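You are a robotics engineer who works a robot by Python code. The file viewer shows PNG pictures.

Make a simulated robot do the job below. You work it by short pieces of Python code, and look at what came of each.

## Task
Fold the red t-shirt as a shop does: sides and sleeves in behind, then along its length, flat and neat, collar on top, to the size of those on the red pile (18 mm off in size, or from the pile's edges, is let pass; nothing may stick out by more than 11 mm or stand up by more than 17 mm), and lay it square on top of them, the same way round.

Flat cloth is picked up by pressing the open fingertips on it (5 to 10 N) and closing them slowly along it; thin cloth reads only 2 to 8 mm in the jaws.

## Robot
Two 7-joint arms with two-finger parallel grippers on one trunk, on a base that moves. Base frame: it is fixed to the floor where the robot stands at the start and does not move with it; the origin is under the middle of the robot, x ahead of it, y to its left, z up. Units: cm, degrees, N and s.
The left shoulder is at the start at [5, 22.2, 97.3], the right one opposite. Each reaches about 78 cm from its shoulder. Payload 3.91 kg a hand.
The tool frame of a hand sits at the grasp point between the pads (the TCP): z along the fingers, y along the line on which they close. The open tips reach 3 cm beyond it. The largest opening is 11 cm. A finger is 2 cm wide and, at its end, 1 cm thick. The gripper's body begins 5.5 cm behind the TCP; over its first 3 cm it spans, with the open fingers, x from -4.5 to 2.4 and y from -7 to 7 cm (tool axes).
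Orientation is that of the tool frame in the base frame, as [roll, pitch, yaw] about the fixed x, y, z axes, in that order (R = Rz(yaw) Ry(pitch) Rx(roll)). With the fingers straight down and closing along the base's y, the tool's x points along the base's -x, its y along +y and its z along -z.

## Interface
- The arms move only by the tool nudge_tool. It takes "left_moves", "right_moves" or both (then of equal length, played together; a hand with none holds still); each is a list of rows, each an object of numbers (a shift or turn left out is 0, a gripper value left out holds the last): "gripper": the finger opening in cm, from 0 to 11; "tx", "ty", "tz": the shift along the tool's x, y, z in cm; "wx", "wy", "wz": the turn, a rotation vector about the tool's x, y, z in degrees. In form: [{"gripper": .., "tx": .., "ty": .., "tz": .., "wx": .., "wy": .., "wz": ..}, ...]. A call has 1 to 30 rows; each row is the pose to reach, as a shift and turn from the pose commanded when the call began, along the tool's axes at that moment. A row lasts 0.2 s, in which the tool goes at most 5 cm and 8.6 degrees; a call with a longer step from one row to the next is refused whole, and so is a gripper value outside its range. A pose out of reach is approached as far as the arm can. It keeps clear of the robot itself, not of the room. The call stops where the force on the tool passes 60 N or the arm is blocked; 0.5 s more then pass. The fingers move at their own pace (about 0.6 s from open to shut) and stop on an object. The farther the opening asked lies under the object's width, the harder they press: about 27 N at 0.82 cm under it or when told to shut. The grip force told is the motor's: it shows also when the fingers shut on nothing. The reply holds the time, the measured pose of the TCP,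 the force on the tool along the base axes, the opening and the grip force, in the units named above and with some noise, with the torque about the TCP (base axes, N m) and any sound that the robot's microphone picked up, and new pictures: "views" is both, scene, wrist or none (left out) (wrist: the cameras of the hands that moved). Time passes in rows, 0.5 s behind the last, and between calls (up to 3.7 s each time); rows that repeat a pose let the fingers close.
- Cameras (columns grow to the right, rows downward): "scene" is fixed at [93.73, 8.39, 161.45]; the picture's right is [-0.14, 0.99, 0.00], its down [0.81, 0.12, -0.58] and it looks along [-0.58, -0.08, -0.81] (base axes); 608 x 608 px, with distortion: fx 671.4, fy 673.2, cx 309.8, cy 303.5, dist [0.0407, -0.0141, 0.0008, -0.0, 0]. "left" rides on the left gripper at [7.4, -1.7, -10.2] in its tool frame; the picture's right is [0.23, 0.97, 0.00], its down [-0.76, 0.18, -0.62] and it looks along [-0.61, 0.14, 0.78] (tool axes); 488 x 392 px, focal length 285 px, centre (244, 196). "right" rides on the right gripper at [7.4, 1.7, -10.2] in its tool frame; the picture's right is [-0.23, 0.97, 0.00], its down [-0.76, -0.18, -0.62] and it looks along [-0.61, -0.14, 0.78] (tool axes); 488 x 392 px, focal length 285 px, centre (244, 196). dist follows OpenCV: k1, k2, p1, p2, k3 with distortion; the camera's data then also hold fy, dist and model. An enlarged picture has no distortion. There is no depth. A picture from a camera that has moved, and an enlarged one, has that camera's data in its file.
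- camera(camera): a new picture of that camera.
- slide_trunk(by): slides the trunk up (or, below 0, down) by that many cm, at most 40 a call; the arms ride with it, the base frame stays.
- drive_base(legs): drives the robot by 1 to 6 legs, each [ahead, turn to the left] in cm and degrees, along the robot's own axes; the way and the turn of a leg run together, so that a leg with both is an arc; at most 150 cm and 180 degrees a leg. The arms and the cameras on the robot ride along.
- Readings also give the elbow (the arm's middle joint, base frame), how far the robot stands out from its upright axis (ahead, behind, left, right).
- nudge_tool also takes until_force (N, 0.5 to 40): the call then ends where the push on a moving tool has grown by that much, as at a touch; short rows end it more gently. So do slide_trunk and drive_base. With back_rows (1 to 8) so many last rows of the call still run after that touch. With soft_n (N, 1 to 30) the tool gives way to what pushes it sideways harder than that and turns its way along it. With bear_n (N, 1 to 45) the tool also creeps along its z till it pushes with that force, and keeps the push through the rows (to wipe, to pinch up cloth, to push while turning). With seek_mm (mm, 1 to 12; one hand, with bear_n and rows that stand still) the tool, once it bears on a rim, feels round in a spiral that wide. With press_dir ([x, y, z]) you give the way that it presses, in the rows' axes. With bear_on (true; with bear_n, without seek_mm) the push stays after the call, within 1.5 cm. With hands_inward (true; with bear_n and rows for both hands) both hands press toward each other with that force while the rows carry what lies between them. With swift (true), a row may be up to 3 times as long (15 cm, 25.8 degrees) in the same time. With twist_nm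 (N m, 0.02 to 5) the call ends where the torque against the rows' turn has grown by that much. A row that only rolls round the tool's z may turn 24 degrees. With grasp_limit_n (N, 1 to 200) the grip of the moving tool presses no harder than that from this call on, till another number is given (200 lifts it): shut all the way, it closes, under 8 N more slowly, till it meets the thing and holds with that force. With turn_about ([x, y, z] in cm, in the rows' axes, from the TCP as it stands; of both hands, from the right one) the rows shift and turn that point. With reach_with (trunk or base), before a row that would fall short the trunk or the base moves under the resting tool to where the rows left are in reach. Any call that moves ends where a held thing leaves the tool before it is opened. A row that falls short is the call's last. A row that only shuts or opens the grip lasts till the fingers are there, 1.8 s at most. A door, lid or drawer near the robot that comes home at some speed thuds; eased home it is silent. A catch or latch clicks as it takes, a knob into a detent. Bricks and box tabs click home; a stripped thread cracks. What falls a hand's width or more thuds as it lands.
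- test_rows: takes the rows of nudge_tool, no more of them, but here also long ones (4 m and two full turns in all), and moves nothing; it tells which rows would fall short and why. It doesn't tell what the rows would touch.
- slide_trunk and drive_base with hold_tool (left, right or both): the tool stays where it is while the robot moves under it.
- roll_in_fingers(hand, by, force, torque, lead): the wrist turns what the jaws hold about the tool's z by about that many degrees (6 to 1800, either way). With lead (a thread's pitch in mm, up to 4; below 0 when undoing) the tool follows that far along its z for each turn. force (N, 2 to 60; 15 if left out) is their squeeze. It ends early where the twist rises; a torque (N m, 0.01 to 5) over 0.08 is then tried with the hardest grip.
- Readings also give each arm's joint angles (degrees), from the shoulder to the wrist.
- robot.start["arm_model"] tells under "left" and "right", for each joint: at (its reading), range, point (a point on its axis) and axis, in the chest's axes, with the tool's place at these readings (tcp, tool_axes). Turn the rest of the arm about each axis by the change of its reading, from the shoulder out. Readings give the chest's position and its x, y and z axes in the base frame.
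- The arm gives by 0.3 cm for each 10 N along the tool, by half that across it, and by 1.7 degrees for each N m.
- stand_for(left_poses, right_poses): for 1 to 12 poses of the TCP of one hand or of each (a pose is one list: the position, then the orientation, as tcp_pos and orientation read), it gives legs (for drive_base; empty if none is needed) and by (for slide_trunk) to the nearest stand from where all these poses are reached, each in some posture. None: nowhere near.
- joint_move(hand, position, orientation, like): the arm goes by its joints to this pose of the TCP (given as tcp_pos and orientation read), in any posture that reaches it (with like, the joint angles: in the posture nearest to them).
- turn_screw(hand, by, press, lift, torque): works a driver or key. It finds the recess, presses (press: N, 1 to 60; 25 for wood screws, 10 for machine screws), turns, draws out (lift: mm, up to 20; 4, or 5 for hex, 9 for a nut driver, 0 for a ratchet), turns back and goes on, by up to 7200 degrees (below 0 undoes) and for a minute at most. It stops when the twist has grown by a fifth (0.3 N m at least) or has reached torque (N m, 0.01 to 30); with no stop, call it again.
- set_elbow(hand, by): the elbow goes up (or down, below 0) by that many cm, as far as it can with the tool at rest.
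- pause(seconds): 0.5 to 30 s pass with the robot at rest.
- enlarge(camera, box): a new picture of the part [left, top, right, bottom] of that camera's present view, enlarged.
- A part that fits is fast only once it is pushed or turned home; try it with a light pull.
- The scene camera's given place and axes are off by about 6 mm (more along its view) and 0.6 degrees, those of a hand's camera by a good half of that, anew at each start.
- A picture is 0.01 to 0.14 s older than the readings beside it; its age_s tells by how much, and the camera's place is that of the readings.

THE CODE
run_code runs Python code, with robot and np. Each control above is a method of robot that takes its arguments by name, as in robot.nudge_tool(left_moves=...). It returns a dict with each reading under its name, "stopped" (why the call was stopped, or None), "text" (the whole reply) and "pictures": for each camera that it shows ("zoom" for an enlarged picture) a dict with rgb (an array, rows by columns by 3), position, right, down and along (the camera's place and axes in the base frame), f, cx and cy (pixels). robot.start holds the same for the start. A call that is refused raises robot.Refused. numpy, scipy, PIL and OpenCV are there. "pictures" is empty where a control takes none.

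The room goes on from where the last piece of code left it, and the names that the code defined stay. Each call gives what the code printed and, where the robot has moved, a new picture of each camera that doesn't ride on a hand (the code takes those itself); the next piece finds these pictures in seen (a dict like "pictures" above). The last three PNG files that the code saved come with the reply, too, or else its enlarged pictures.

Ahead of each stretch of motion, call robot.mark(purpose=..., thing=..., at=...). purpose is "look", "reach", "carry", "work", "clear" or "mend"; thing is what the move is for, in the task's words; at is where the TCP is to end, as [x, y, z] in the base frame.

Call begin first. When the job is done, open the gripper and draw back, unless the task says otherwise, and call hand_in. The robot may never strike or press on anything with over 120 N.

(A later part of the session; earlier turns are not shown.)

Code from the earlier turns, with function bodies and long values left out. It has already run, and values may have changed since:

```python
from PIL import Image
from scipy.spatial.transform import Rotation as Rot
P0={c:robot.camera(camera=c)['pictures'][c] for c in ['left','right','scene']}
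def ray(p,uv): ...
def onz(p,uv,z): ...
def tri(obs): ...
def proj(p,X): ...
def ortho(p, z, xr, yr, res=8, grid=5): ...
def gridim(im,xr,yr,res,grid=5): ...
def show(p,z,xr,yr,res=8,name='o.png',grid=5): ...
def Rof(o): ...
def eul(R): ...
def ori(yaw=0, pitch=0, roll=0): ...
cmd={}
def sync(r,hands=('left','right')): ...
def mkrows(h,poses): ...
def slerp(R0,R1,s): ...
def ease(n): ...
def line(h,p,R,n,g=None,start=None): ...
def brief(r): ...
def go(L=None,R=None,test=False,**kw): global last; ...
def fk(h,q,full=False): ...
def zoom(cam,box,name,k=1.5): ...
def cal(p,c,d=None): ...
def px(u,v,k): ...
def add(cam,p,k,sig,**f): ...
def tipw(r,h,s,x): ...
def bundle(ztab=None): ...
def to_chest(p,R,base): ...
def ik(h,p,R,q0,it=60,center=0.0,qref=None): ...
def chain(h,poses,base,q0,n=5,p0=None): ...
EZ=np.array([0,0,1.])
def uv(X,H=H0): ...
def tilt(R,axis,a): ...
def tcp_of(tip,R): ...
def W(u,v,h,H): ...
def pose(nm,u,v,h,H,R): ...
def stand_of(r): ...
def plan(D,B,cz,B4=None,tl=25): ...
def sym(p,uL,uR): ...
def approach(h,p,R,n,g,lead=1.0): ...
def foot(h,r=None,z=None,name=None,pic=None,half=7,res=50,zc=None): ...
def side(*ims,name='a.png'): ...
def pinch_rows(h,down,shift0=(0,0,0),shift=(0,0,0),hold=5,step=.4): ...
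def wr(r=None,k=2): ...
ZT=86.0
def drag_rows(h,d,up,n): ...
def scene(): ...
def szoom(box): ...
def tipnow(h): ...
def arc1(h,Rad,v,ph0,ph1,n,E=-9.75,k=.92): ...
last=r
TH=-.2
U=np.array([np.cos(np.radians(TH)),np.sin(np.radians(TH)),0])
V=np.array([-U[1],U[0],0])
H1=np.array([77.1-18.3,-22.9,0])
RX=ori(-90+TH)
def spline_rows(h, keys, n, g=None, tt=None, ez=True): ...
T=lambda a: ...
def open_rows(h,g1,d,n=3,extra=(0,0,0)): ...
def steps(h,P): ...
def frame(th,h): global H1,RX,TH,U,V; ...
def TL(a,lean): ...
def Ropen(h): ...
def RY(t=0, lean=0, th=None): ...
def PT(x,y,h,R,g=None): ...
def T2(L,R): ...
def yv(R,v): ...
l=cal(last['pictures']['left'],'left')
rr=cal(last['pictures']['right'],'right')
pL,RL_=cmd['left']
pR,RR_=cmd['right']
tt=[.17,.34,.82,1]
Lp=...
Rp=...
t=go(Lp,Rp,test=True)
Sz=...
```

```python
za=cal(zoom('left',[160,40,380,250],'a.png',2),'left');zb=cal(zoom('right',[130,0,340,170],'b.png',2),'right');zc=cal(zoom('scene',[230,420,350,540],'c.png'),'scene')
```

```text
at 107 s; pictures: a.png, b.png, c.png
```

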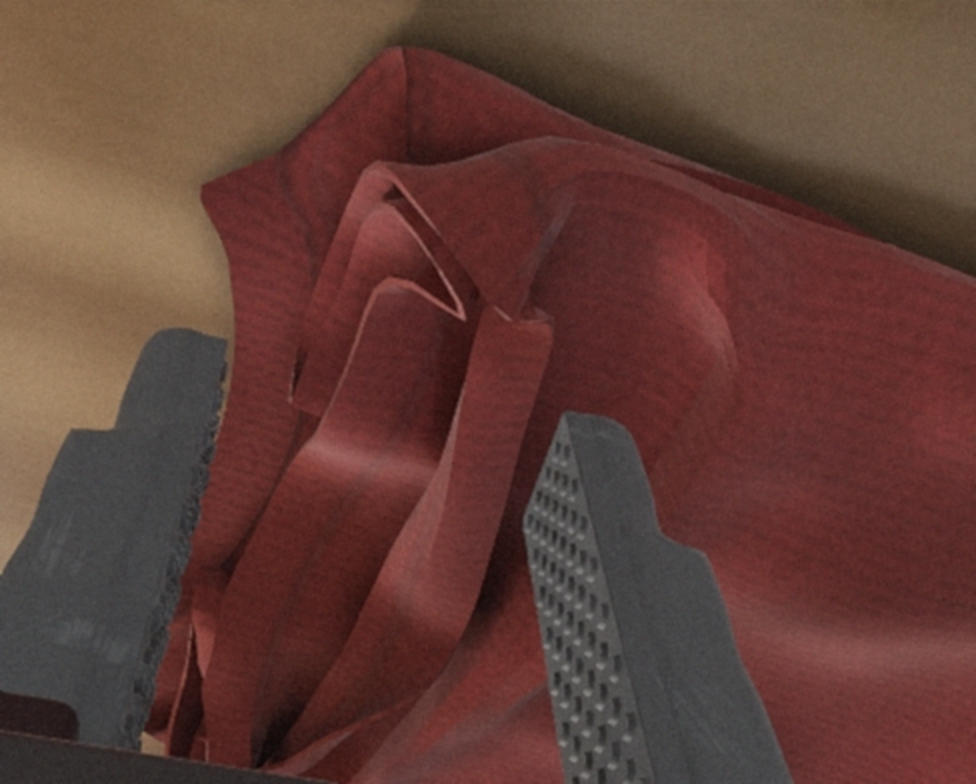

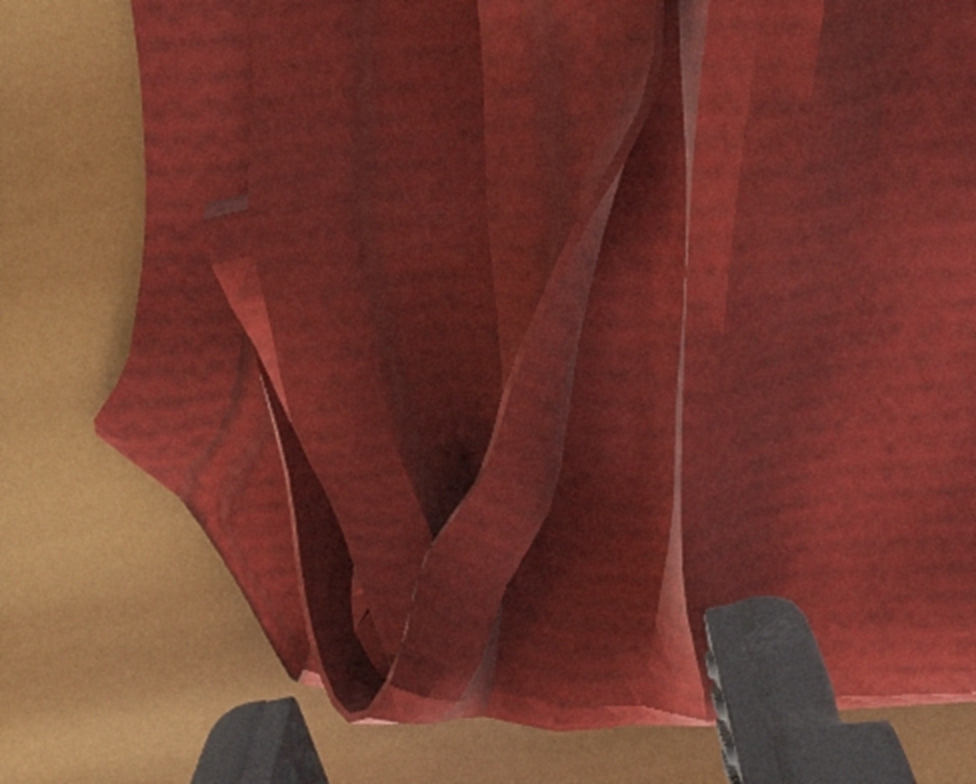

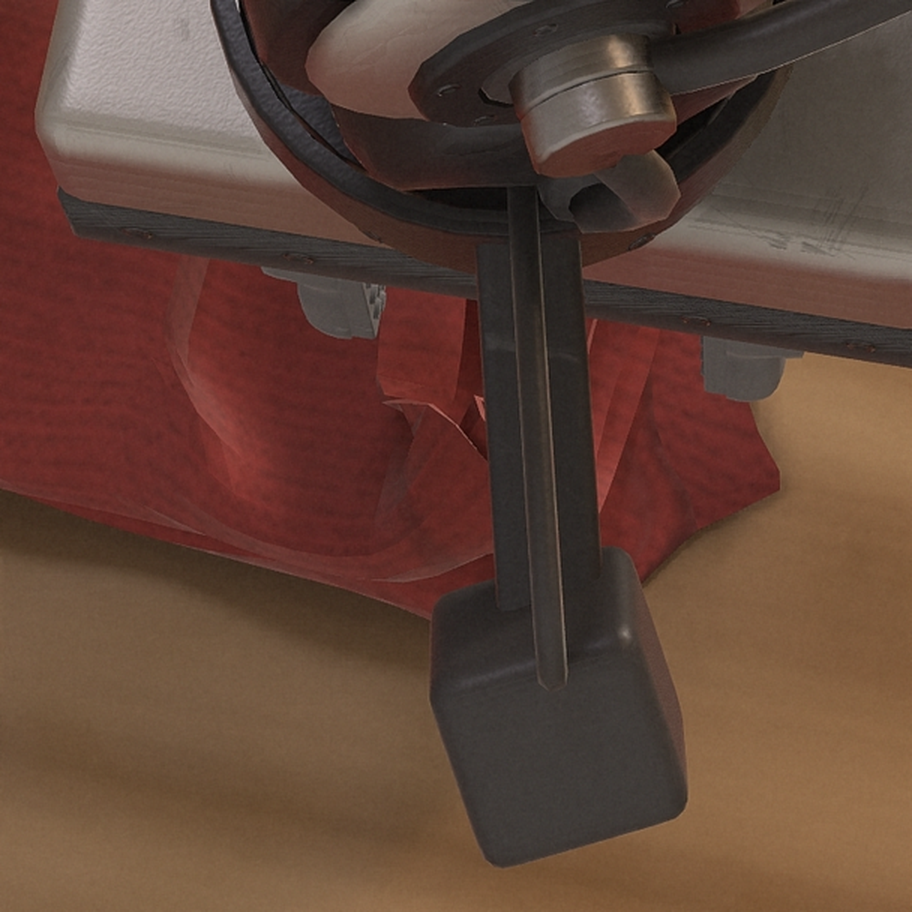

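```python
sync(last)
frame(-10.7,(56.0,-15.6))
print('neckF',uv(onz(za,px(202,190,2),86.5),H1),'neckN',uv(onz(zb,px(95,427,2),86.5),H1),'shF',uv(onz(za,px(405,47,2),86.8),H1),'shN',uv(onz(zb,px(297,678,2),86.8),H1))
t1=tri([(za,px(552,318,2)),(zc,px(380,400,1.5))]);print('lip',t1,uv(t1[0],H1))
t1=tri([(za,px(735,345,2)),(zc,px(170,345,1.5))]);print('bump',t1,uv(t1[0],H1))
print('near hem corner',uv(onz(zb,px(355,720,2),88),H1),'pleat',uv(onz(zb,px(690,500,2),88.3),H1))
RS=tilt(RX,U,-15);RP=RY(-8,0)
Lp=spline_rows('left',[(np.array([64.5,3,ZT+6.6]),slerp(cmd['left'][1],RS,.3)),(W(.8,15,6,H1),slerp(cmd['left'][1],RS,.8)),(W(0,13.5,3.6,H1),RS)],15,lambda s:4.6+4.4*s,tt=[.35,.72,1])
Rp=spline_rows('right',[(np.array([52,-4.5,ZT+6.2]),slerp(cmd['right'][1],RP,.4)),(W(-.8,4.3,4.6,H1),slerp(cmd['right'][1],RP,.9)),(W(0,3.4,3.0,H1),RP)],15,lambda s:4.6-4.6*min(1,s*1.5),tt=[.35,.72,1])
print(steps('left',Lp),steps('right',Rp))
t=go(Lp,Rp,test=True)
```

```text
neckF [ 5.42520198 24.2888724 ] neckN [-5.83615822 24.00026729] shF [ 8.98894665 22.04804374] shN [-9.58014326 21.72756611]
lip (array([66.89,  1.65, 90.04]), [0.03, 0.03]) [ 7.49790424 18.97198018]
bump (array([65.98, -1.83, 88.38]), [0.1, 0.1]) [ 7.24984642 15.38353103]
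near hem corner [-9.75870022 20.71037209] pleat [-6.77439321 15.93490942]
(np.float64(1.78), np.float64(10.48)) (np.float64(2.29), np.float64(1.81))
every row is in reach
at 107 s; pictures: scene
```

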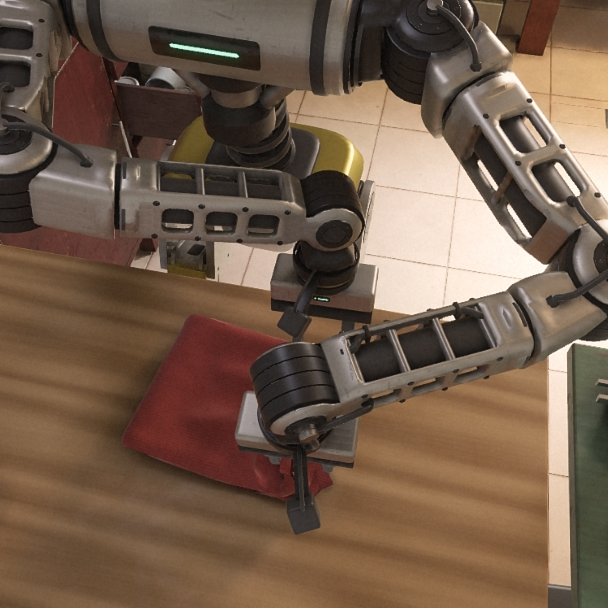

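```python
Lp=spline_rows('left',[(np.array([64.5,3,ZT+6.6]),slerp(cmd['left'][1],RS,.33)),(W(.8,15,6,H1),slerp(cmd['left'][1],RS,.76)),(W(0,13.5,3.4,H1),RS)],17,lambda s:4.6+4.4*s,tt=[.35,.72,1])
Rp=spline_rows('right',[(np.array([52,-4.5,ZT+6.2]),slerp(cmd['right'][1],RP,.4)),(W(-.8,4.3,4.6,H1),slerp(cmd['right'][1],RP,.9)),(W(0,3.4,1.9,H1),RP)],17,lambda s:0 if s>.3 else 4.6,tt=[.35,.72,1])
print(steps('left',Lp),steps('right',Rp))
t=go(Lp,Rp,test=True)
if 'every row' in t['text'] and steps('left',Lp)[1]<8.6:
    robot.mark(purpose='mend',thing='red t-shirt (hold it to smooth the hem)',at=[float(x) for x in Rp[-1][0]])
    r=go(Lp,Rp)
    p,R=cmd['right']
    r=go(None,[(p+R.apply([0,0,.4]),R,0)]*5,bear_n=8,views='wrist')
    pl=robot.camera(camera='left')['pictures']['left'];Image.fromarray(pl['rgb']).resize((976,784),Image.LANCZOS).save('left.png');wr()
```

```text
(np.float64(1.6), np.float64(7.51)) (np.float64(2.02), np.float64(1.6))
every row is in reach
t 110.8 stopped None
left [58.68, -1.57, 92.27] [179.9, 15.0, 79.4] F [-0.5, 1.4, -1.0] gap 9.0 gf 0.0 J [62.7, 48.8, -78.1, 122.9, 76.0, -78.0, -23.4] el [51.6, 31.0, 110.3]
right [56.53, -12.71, 90.83] [-171.9, 0.1, -10.7] F [-1.0, -0.1, 1.0] gap 0.0 gf 14.1 J [87.6, 18.8, -107.5, 112.6, -100.9, 66.1, 100.9] el [53.9, -42.9, 117.9]
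base [23.17, -9.63, -5.7] chest [23.37, -9.67, 119.66] [-43.9, 4.4] out [43.0, 29.0, 50.0, 36.0]
t 112.0 stopped None
left [58.69, -1.56, 92.31] [179.9, 15.0, 79.3] F [-0.5, 1.4, -1.1] gap 9.0 gf 0.1 J [62.7, 48.9, -78.1, 122.9, 76.1, -78.1, -23.5] el [51.6, 31.0, 110.4]
right [56.62, -12.51, 89.81] [-171.9, 0.0, -10.7] F [-2.0, -1.9, 4.5] gap 0.0 gf 14.4 J [86.4, 18.1, -108.3, 111.4, -102.2, 65.4, 100.9] el [54.0, -42.6, 117.2]
base [23.17, -9.63, -5.7] chest [23.37, -9.67, 119.66] [-43.9, 4.4] out [43.0, 29.0, 50.0, 36.0]
at 112 s; pictures: scene, left.png, right.png
```

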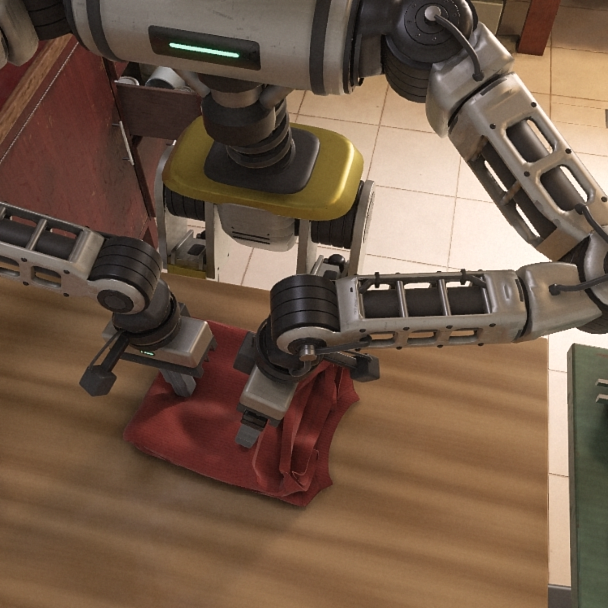

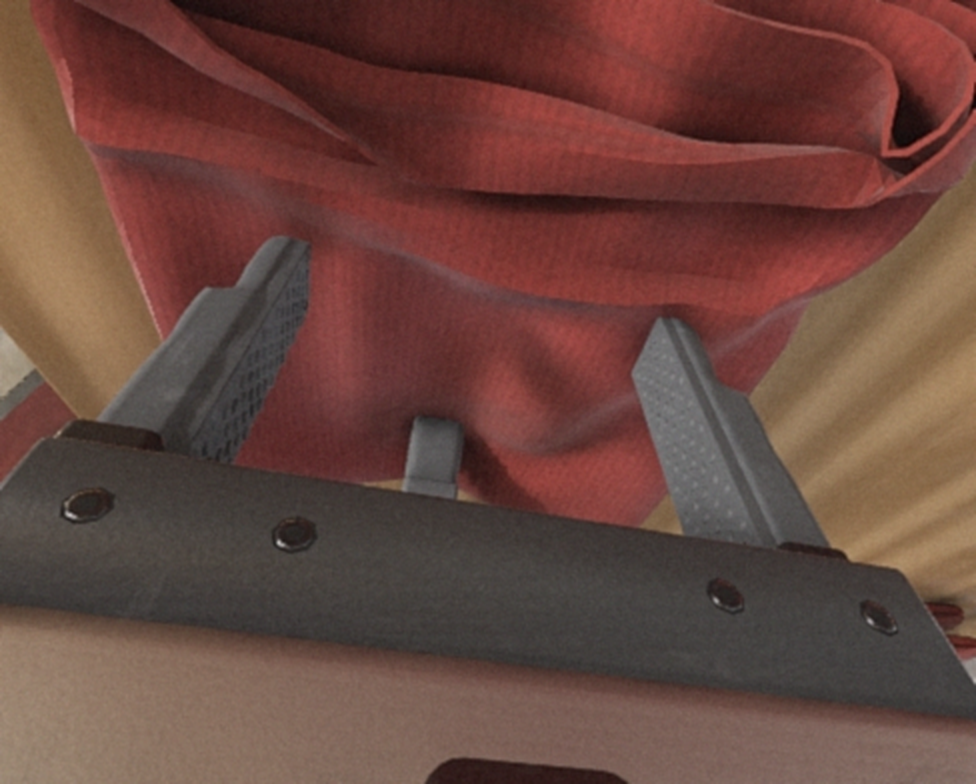

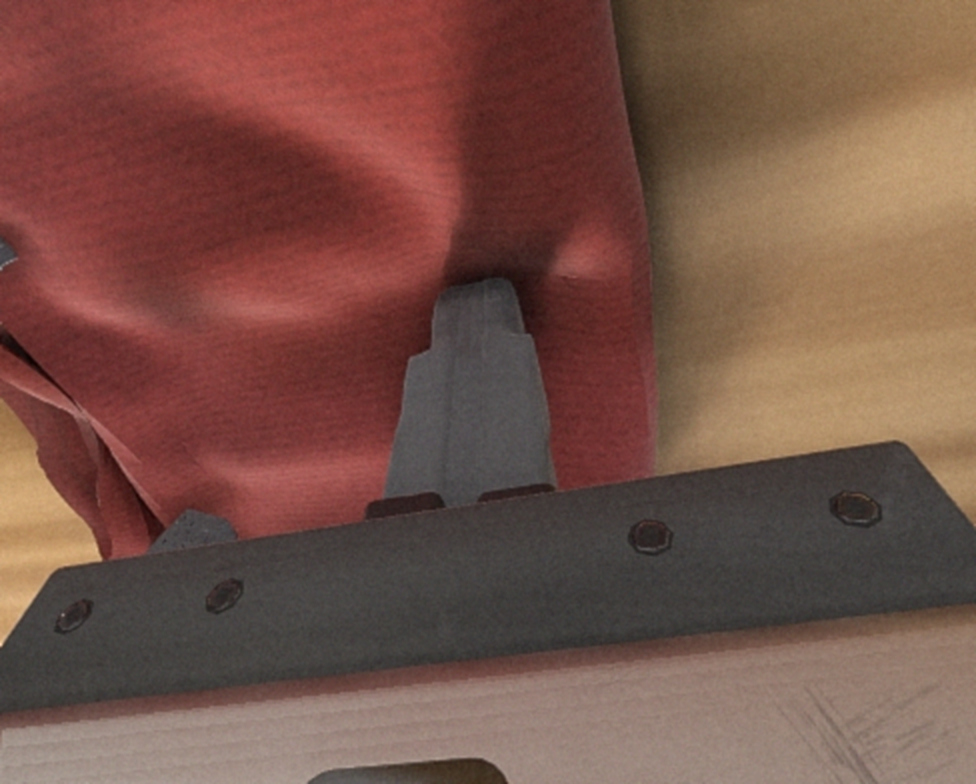

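```python
_=zoom('scene',[220,340,380,520],'b.png')
sync(last)
p,R=cmd['right'];pin=(p+R.apply([0,0,.32]),R,0)
Lp=spline_rows('left',[(W(0,12.8,1.7,H1),RS),(W(0,14.5,1.5,H1),RS),(W(0,19,1.45,H1),RS),(W(0,23.2,1.3,H1),RS),(W(0,25.3,2.4,H1),RS),(W(0,26,5,H1),RS)],20,lambda s:9+1.8*np.clip((s-.2)/.55,0,1),tt=[.15,.28,.55,.8,.9,1],ez=False)
Rp=[pin]*len(Lp)
t=go(Lp,Rp,test=True)
if 'every row' in t['text']:
    robot.mark(purpose='mend',thing='red t-shirt (smooth the hem)',at=[float(x) for x in Lp[-1][0]])
    r=go(Lp,Rp,views='wrist');wr()
```

```text
every row is in reach
t 118.5 stopped None
left [60.88, 10.72, 93.88] [179.7, 15.2, 79.3] F [1.0, 0.8, 0.2] gap 10.6 gf 0.0 J [61.1, 70.6, -72.6, 121.2, 87.7, -75.5, -47.0] el [43.8, 38.2, 114.5]
right [56.61, -12.51, 89.64] [-171.8, -0.1, -10.7] F [-2.0, -2.6, 7.6] gap 0.0 gf 14.0 J [86.2, 18.1, -108.4, 111.3, -102.5, 65.2, 100.9] el [53.9, -42.6, 117.1]
base [23.17, -9.63, -5.7] chest [23.34, -9.68, 119.66] [-43.9, 4.4] out [43.0, 29.0, 56.0, 36.0]
at 119 s; pictures: scene, b.png, left.png, right.png
```

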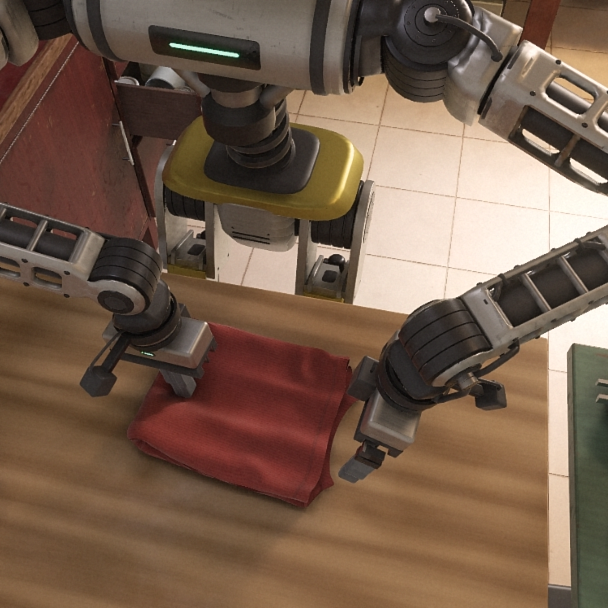

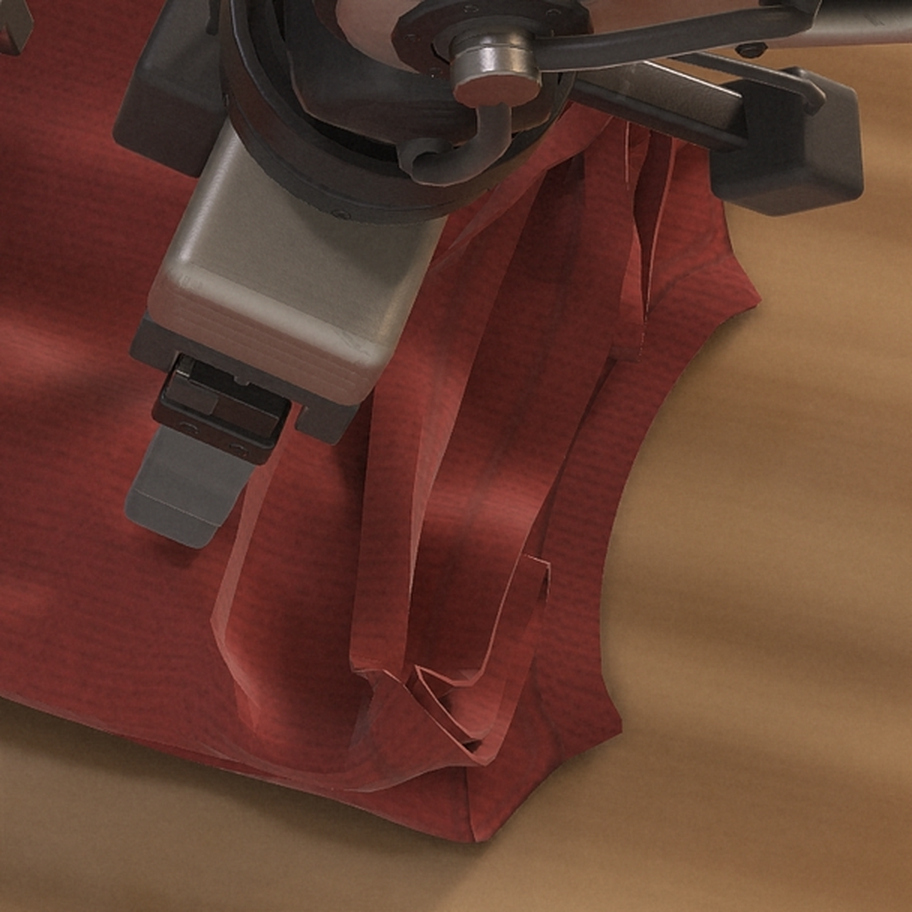

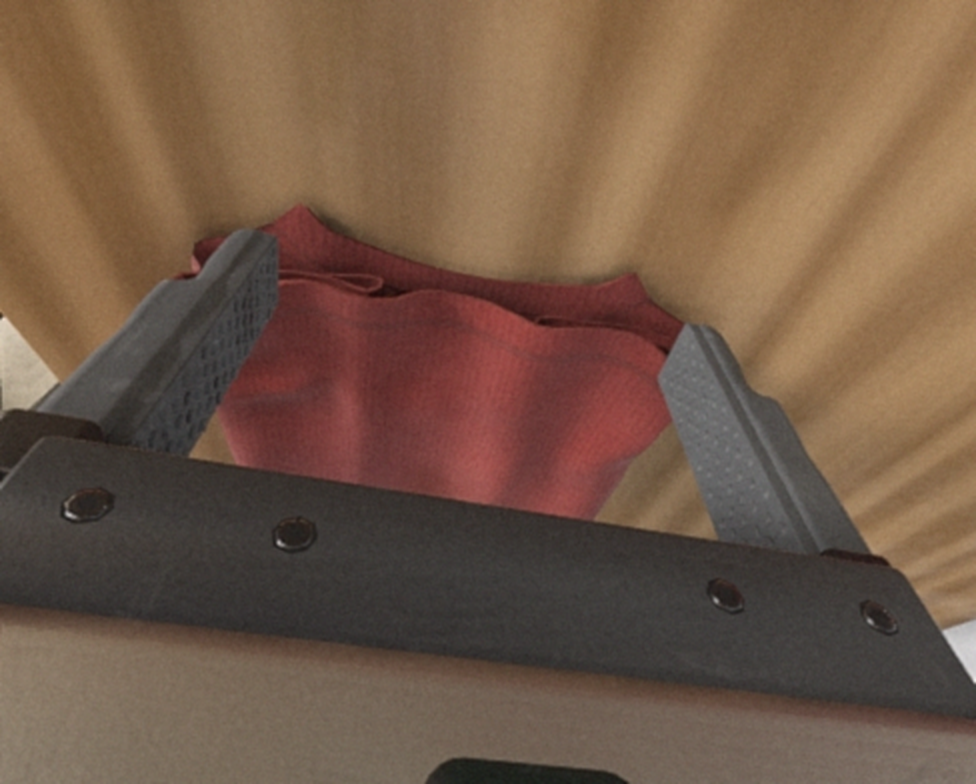

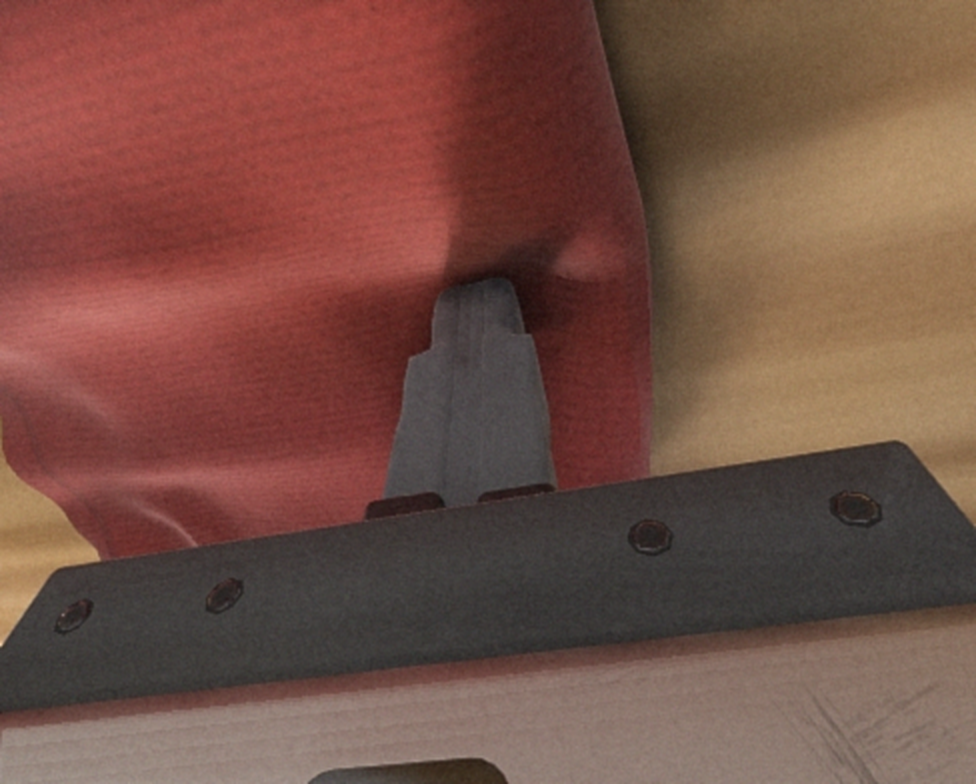

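```python
Zq=cal(zoom('scene',[110,290,380,530],'b.png'),'scene');show(Zq,87.3,(42,74),(-22,12),26,'a.png',2)
zl=cal(zoom('left',[80,80,360,270],'c.png',2),'left')
```

```text
at 123 s; pictures: b.png, a.png, c.png
```

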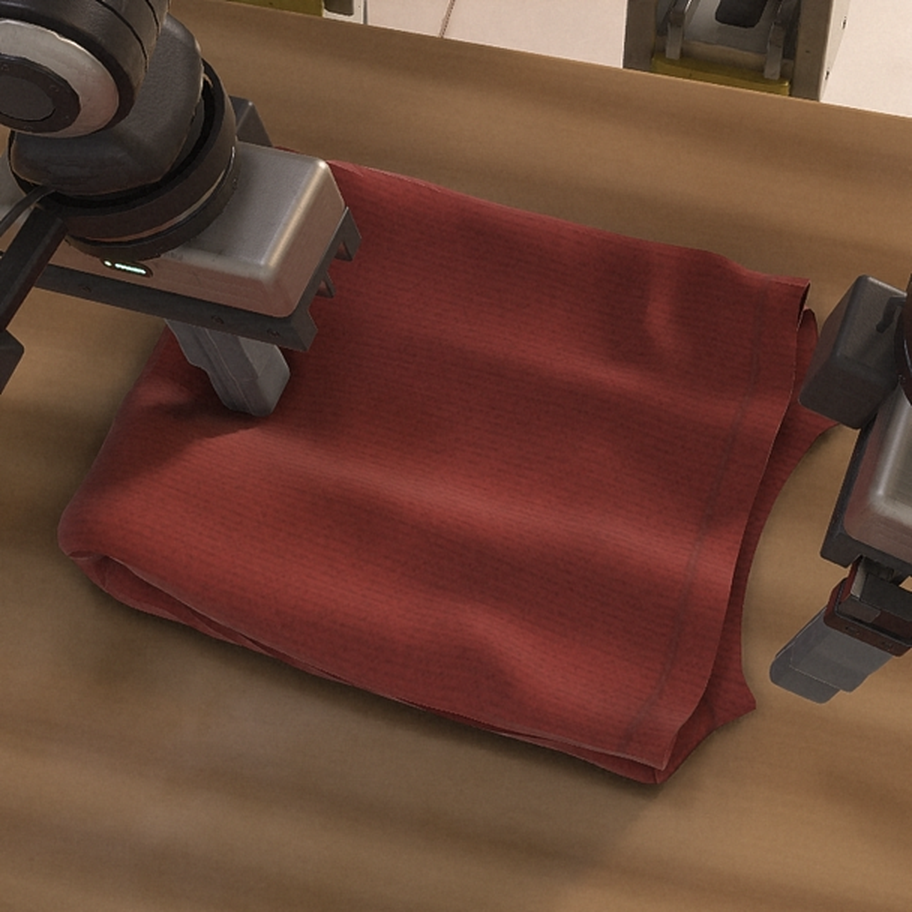

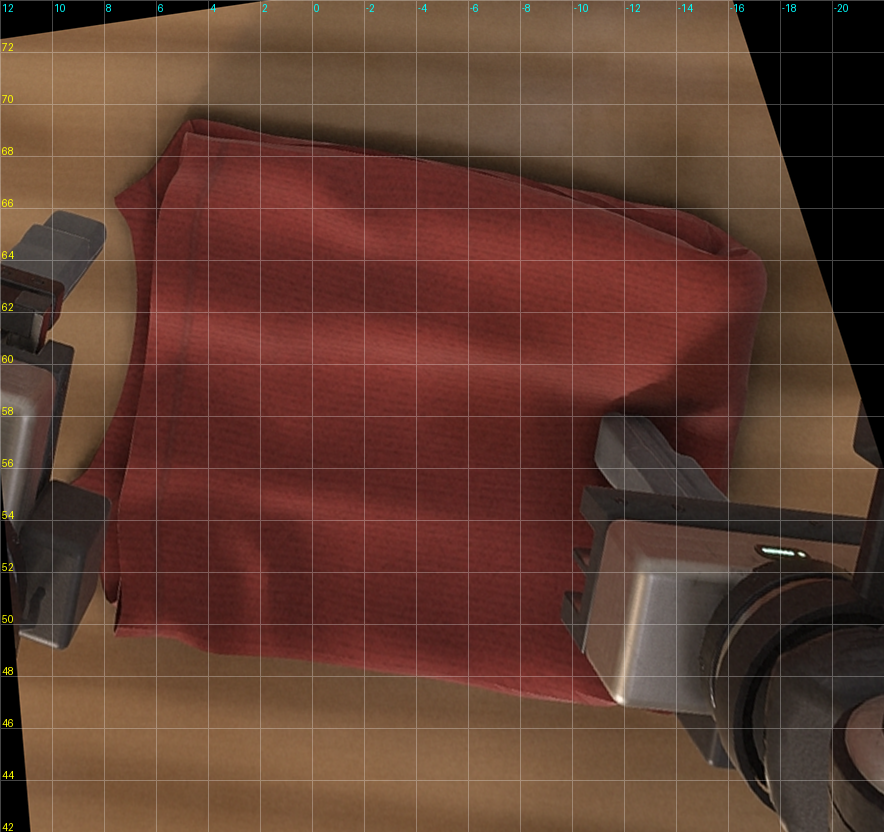

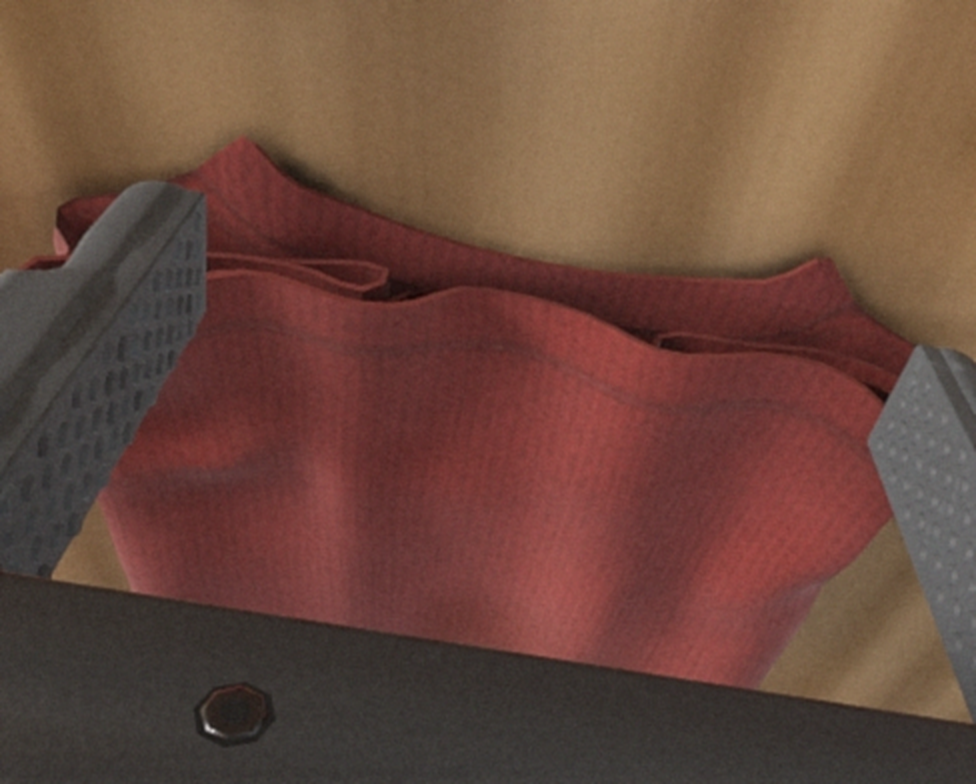

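```python
def campose(h,p,R):
    q=P0[h];R0=Rof(robot.start[h+'_orientation']);p0=np.array(robot.start[h+'_tcp_pos']);D_=R*R0.inv()
    o=dict(f=285.2,cx=244,cy=196,position=np.array(p)+D_.apply(np.array(q['position'])-p0))
    for k in('right','down','along'): o[k]=D_.apply(q[k])
    return cal(o,h)
c1=campose('right',[56.06,-20.35,89.55],Rof([-128.1,0.1,89.7]));c2=campose('left',[65.0,14.75,89.49],Rof([-128.1,0.2,90.0]))
print('bottle base',onz(c1,px(270,405,2),83).round(0),'top dir',ray(c1,px(182,452,2))[1].round(2),tri([(c1,px(205,440,2)),(c2,px(25,385,2))]))
print('pot',onz(c1,px(218,335,2),83).round(0))
def base_now():
    c=last['chest position'];a=last['chest axes'];return np.array(c[:2]),np.degrees(np.arctan2(a[1][0],a[0][0]))
def as_if(P,fwd,turn):
    # express poses for the stand after the leg in terms of the present stand
    b,hd=base_now();m=np.radians(hd+turn/2);b2=b+fwd*np.array([np.cos(m),np.sin(m)]);Z=Rot.from_euler('z',-turn,degrees=True)
    return [(Z.apply(p-np.r_[b2,0])+np.r_[b,0],Z*R,g) for p,R,g in P]
def PW(X,R,g=None): return (tcp_of(X,R),R,g)
def pair(c,th,t,z,ll=10,lr=-5,half=6.9):
    u=np.array([np.cos(np.radians(th)),np.sin(np.radians(th)),0]);c=np.array([c[0],c[1],z])
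    return PW(c+half*u,RY(t,ll,th)),PW(c-half*u,RY(t,lr,th))
n0=H1[:2]
seq=[pair(n0-3*V[:2],TH,-48,ZT+2.5),pair(n0+1*V[:2],TH,-48,ZT+1),pair(n0+4*V[:2],TH,-25,ZT+14),pair((60,-14),0,0,ZT+28),pair((67,-28),40,10,ZT+31),pair((78,-38),78,35,ZT+31),pair((95,-40.6),90,72,ZT+29),pair((95,-40.6),90,72,ZT+24),pair((83,-40.6),90,62,ZT+14),pair((71,-40.6),90,48,ZT+6)]
for fwd,turn in ((1.5,-14),(1.5,-18),(0,-14)):
    print(fwd,turn)
    Ls=as_if([s[0] for s in seq],fwd,turn);Rs_=as_if([s[1] for s in seq],fwd,turn)
    T2([PW([66,-2,ZT+8],RY(-10,10,20))]+Ls,[PW([50,-14,ZT+7],RY(-20,-5,-5))]+Rs_)
```

```text
bottle base [ -95. -105.   83.] top dir [-0.87 -0.49  0.08] (array([ -90.59, -101.5 ,  102.85]), [0.15, 0.15])
pot [-129.  -92.   83.]
1.5 -14
    every row is in reach
1.5 -18
    every row is in reach
0 -14
    every row is in reach
at 127 s; pictures: scene
```

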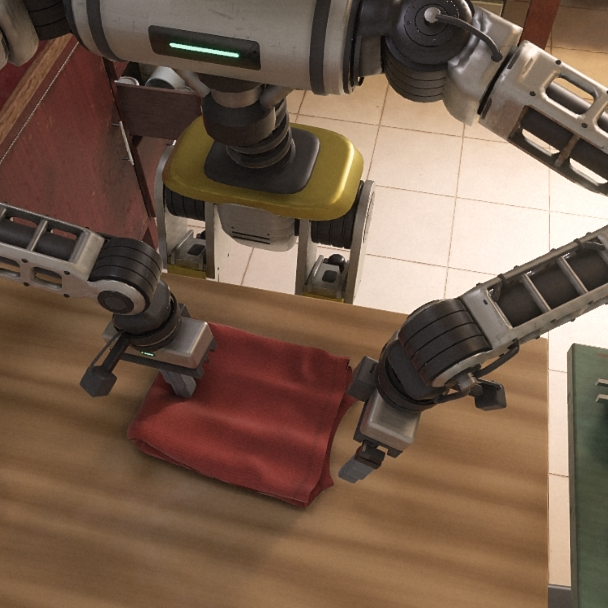

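```python
sync(last)
Lp=spline_rows('left',[(np.array([64.4,5.5,ZT+7.5]),RY(-5,8,38))],8,lambda s:10.6-6.6*s)
Rp=spline_rows('right',[(tipnow('right')+EZ*3.2,RY(-9,0,-9)),(np.array([52,-14.2,ZT+6.5]),RY(-20,-5,3.3))],8,lambda s:0 if s<.4 else 4.0,tt=[.4,1])
print(steps('left',Lp),steps('right',Rp))
t=go(Lp,Rp,test=True)
if 'every row' in t['text']:
    robot.mark(purpose='reach',thing='folded red t-shirt (its fold)',at=[63,-20,90])
    r=go(Lp,Rp)
    r=robot.drive_base(legs=[[1.0,-14]]);last=r;brief(r);sync(r)
    Zq=cal(zoom('scene',[90,280,390,540],'b.png'),'scene');show(Zq,87.3,(42,74),(-22,12),26,'a.png',2)
    for c in('left','right'): last['pictures'][c]=robot.camera(camera=c)['pictures'][c]
    side(*[Image.fromarray(last['pictures'][c]['rgb'][:290]).resize((732,435),Image.LANCZOS) for c in('left','right')],name='c.png')
```

```text
(np.float64(1.12), np.float64(6.73)) (np.float64(1.66), np.float64(4.36))
every row is in reach
t 131.9 stopped None
left [64.97, 5.49, 96.41] [-174.4, 8.1, 38.8] F [0.4, 2.3, -2.4] gap 4.01 gf 0.0 J [73.0, 47.6, -76.9, 106.2, 88.3, -97.3, -78.0] el [53.3, 30.4, 113.8]
right [51.81, -15.17, 95.14] [-160.1, -4.6, 1.4] F [0.2, 1.7, 1.1] gap 4.0 gf 0.0 J [89.0, 34.3, -104.7, 132.0, -106.7, 59.5, 92.8] el [50.1, -50.0, 118.7]
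base [23.17, -9.63, -5.7] chest [23.37, -9.65, 119.63] [-43.9, 4.4] out [48.0, 29.0, 50.0, 44.0]
t 133.4 stopped None
left [68.44, -5.19, 96.45] [-174.5, 8.1, 24.9] F [1.0, 1.3, -2.7] gap 4.01 gf 0.1 J [73.0, 47.6, -76.9, 106.1, 88.3, -97.3, -78.1] el [63.0, 21.8, 113.8]
right [50.61, -22.12, 95.13] [-160.1, -4.6, -12.6] F [-0.2, 2.1, 1.5] gap 4.0 gf 0.2 J [89.0, 34.4, -104.7, 132.1, -106.6, 59.6, 92.8] el [40.5, -55.5, 118.7]
base [24.27, -9.91, -19.7] chest [24.35, -9.87, 119.63] [-43.8, 4.4] out [48.0, 29.0, 50.0, 44.0]
at 133 s; pictures: scene, b.png, a.png, c.png
```

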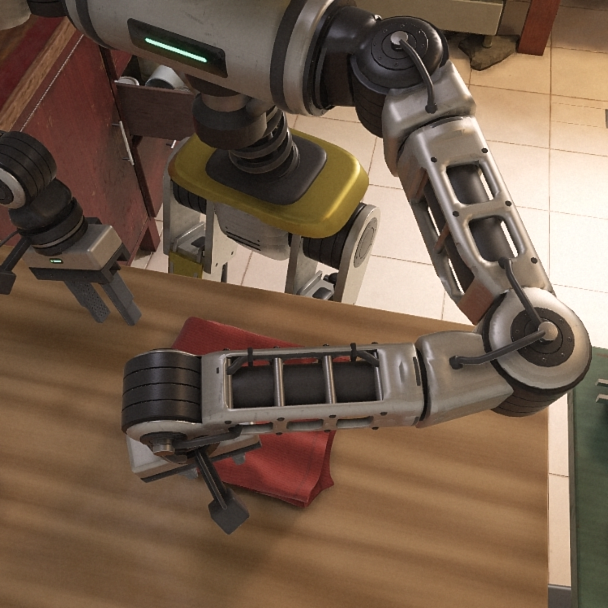

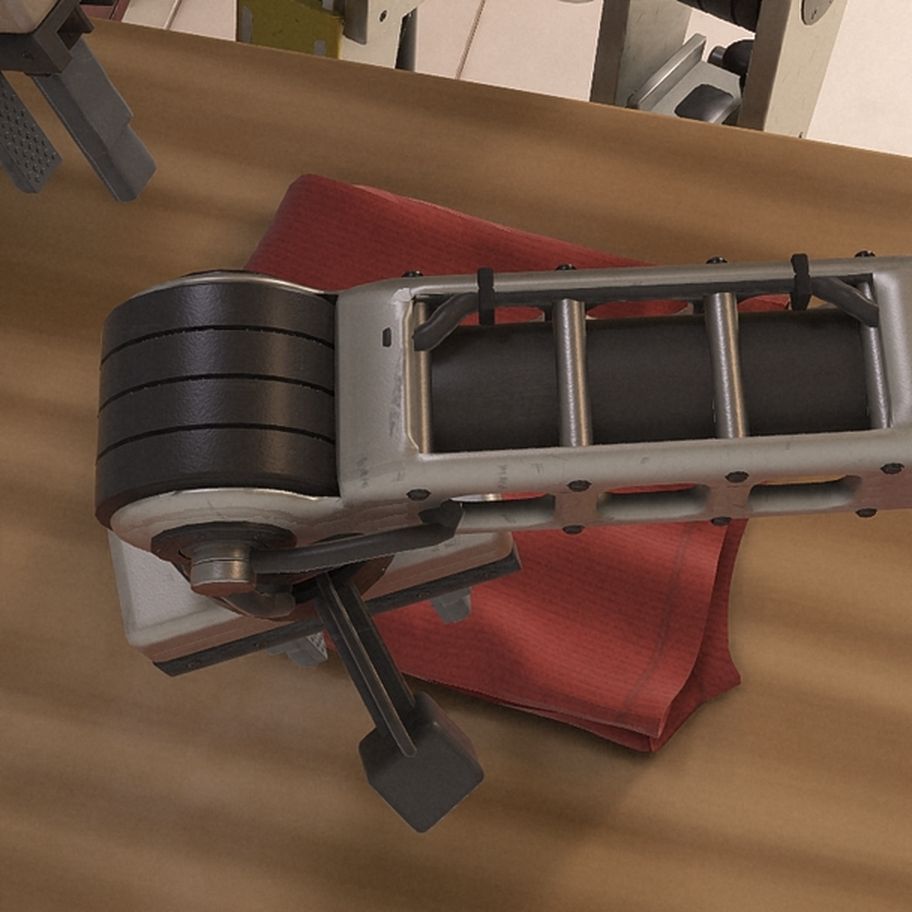

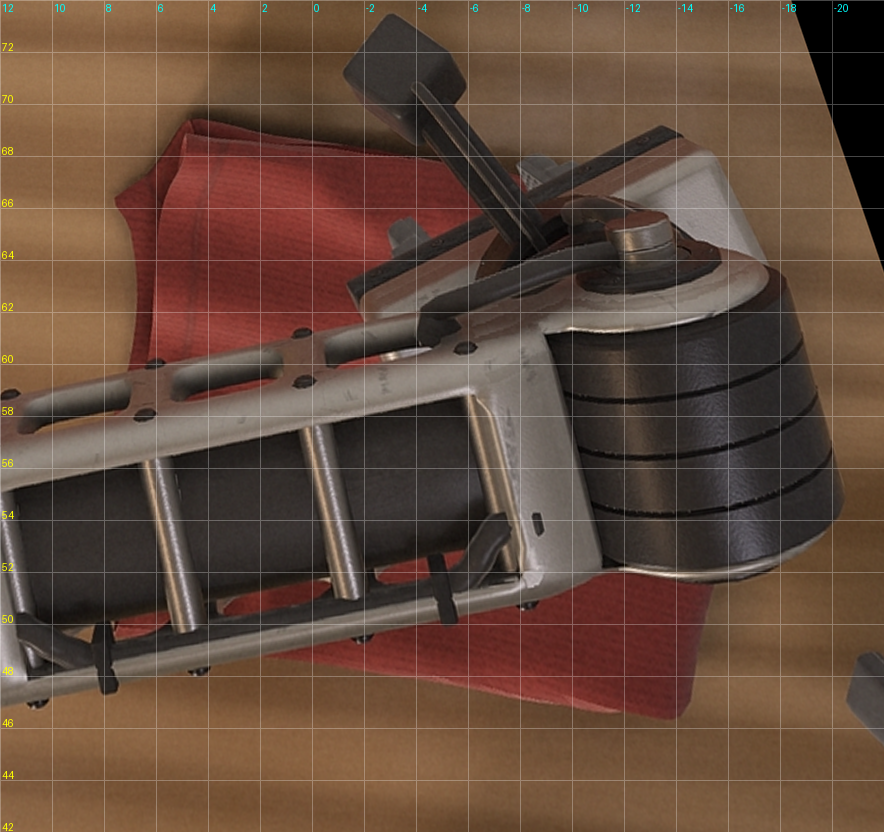

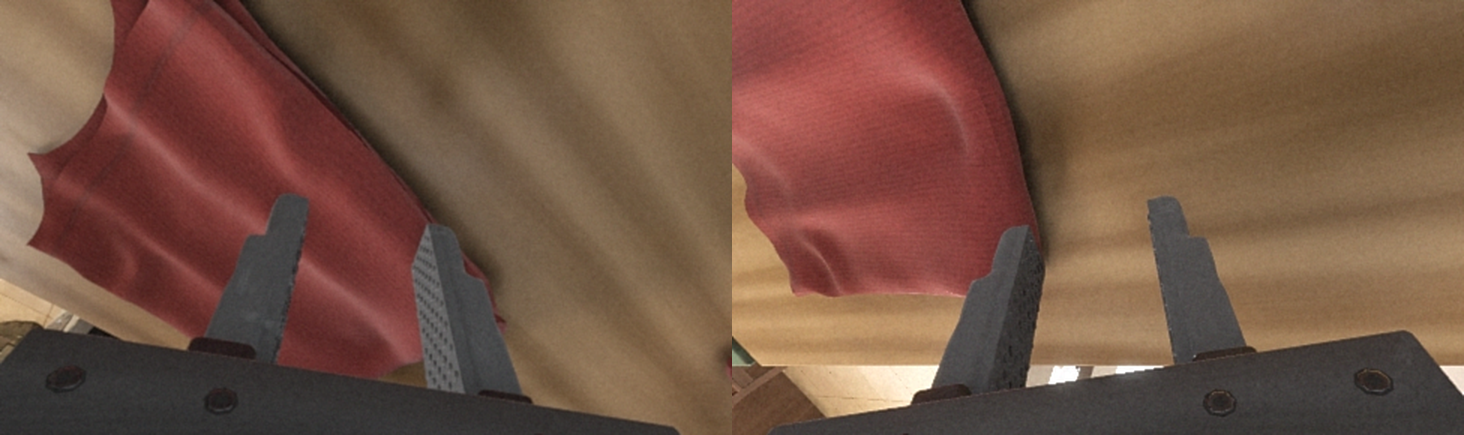

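```python
def low_edge(X,R,g):
    # tip centre for the lower finger's pad edge at X
    y=R.apply([0,1,0]);y=y if y[2]>0 else -y
    return np.array(X)+y*g/2
RLs,RRs=RY(-44,9),RY(-44,-5)
tl_=low_edge(W(6.8,-2.2,1.0,H1),RLs,4.0);tr_=low_edge(W(-6.8,-2.2,1.0,H1),RRs,4.0)
Lp=spline_rows('left',[(np.array([64.5,-14.5,ZT+6.3]),slerp(cmd['left'][1],RLs,.65)),(tl_,RLs)],12,4.0,tt=[.6,1])
Rp=spline_rows('right',[(tr_-V*1.2+EZ*1.8,slerp(cmd['right'][1],RRs,.7)),(tr_,RRs)],12,4.0,tt=[.6,1])
print(steps('left',Lp),steps('right',Rp),tl_,tr_)
t=go(Lp,Rp,test=True)
if 'every row' in t['text']:
    robot.mark(purpose='reach',thing='folded red t-shirt (its fold)',at=[float(x) for x in Lp[-1][0]])
    r=go(Lp,Rp,views='wrist');wr()
    Zq=cal(zoom('scene',[40,260,340,530],'b.png'),'scene')
```

```text
(np.float64(1.9), np.float64(5.58)) (np.float64(0.92), np.float64(2.79)) [ 62.54041523 -17.61061615  88.38931674] [ 49.1768812  -15.08555018  88.38931674]
every row is in reach
t 136.3 stopped None
left [62.55, -19.69, 90.52] [-135.7, 6.5, -4.5] F [1.0, -0.4, -2.2] gap 4.01 gf 0.1 J [85.8, -10.5, -118.8, 61.5, 102.2, -108.2, -96.8] el [61.3, -7.1, 116.6]
right [48.57, -17.08, 90.56] [-135.9, -3.4, -14.2] F [-1.5, 1.6, 2.7] gap 4.0 gf 0.1 J [69.8, 40.0, -107.1, 131.2, -127.8, 34.9, 93.3] el [36.6, -56.7, 110.8]
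base [24.28, -9.91, -19.7] chest [24.37, -9.85, 119.63] [-43.8, 4.4] out [52.0, 29.0, 29.0, 46.0]
at 136 s; pictures: scene, left.png, right.png, b.png
```

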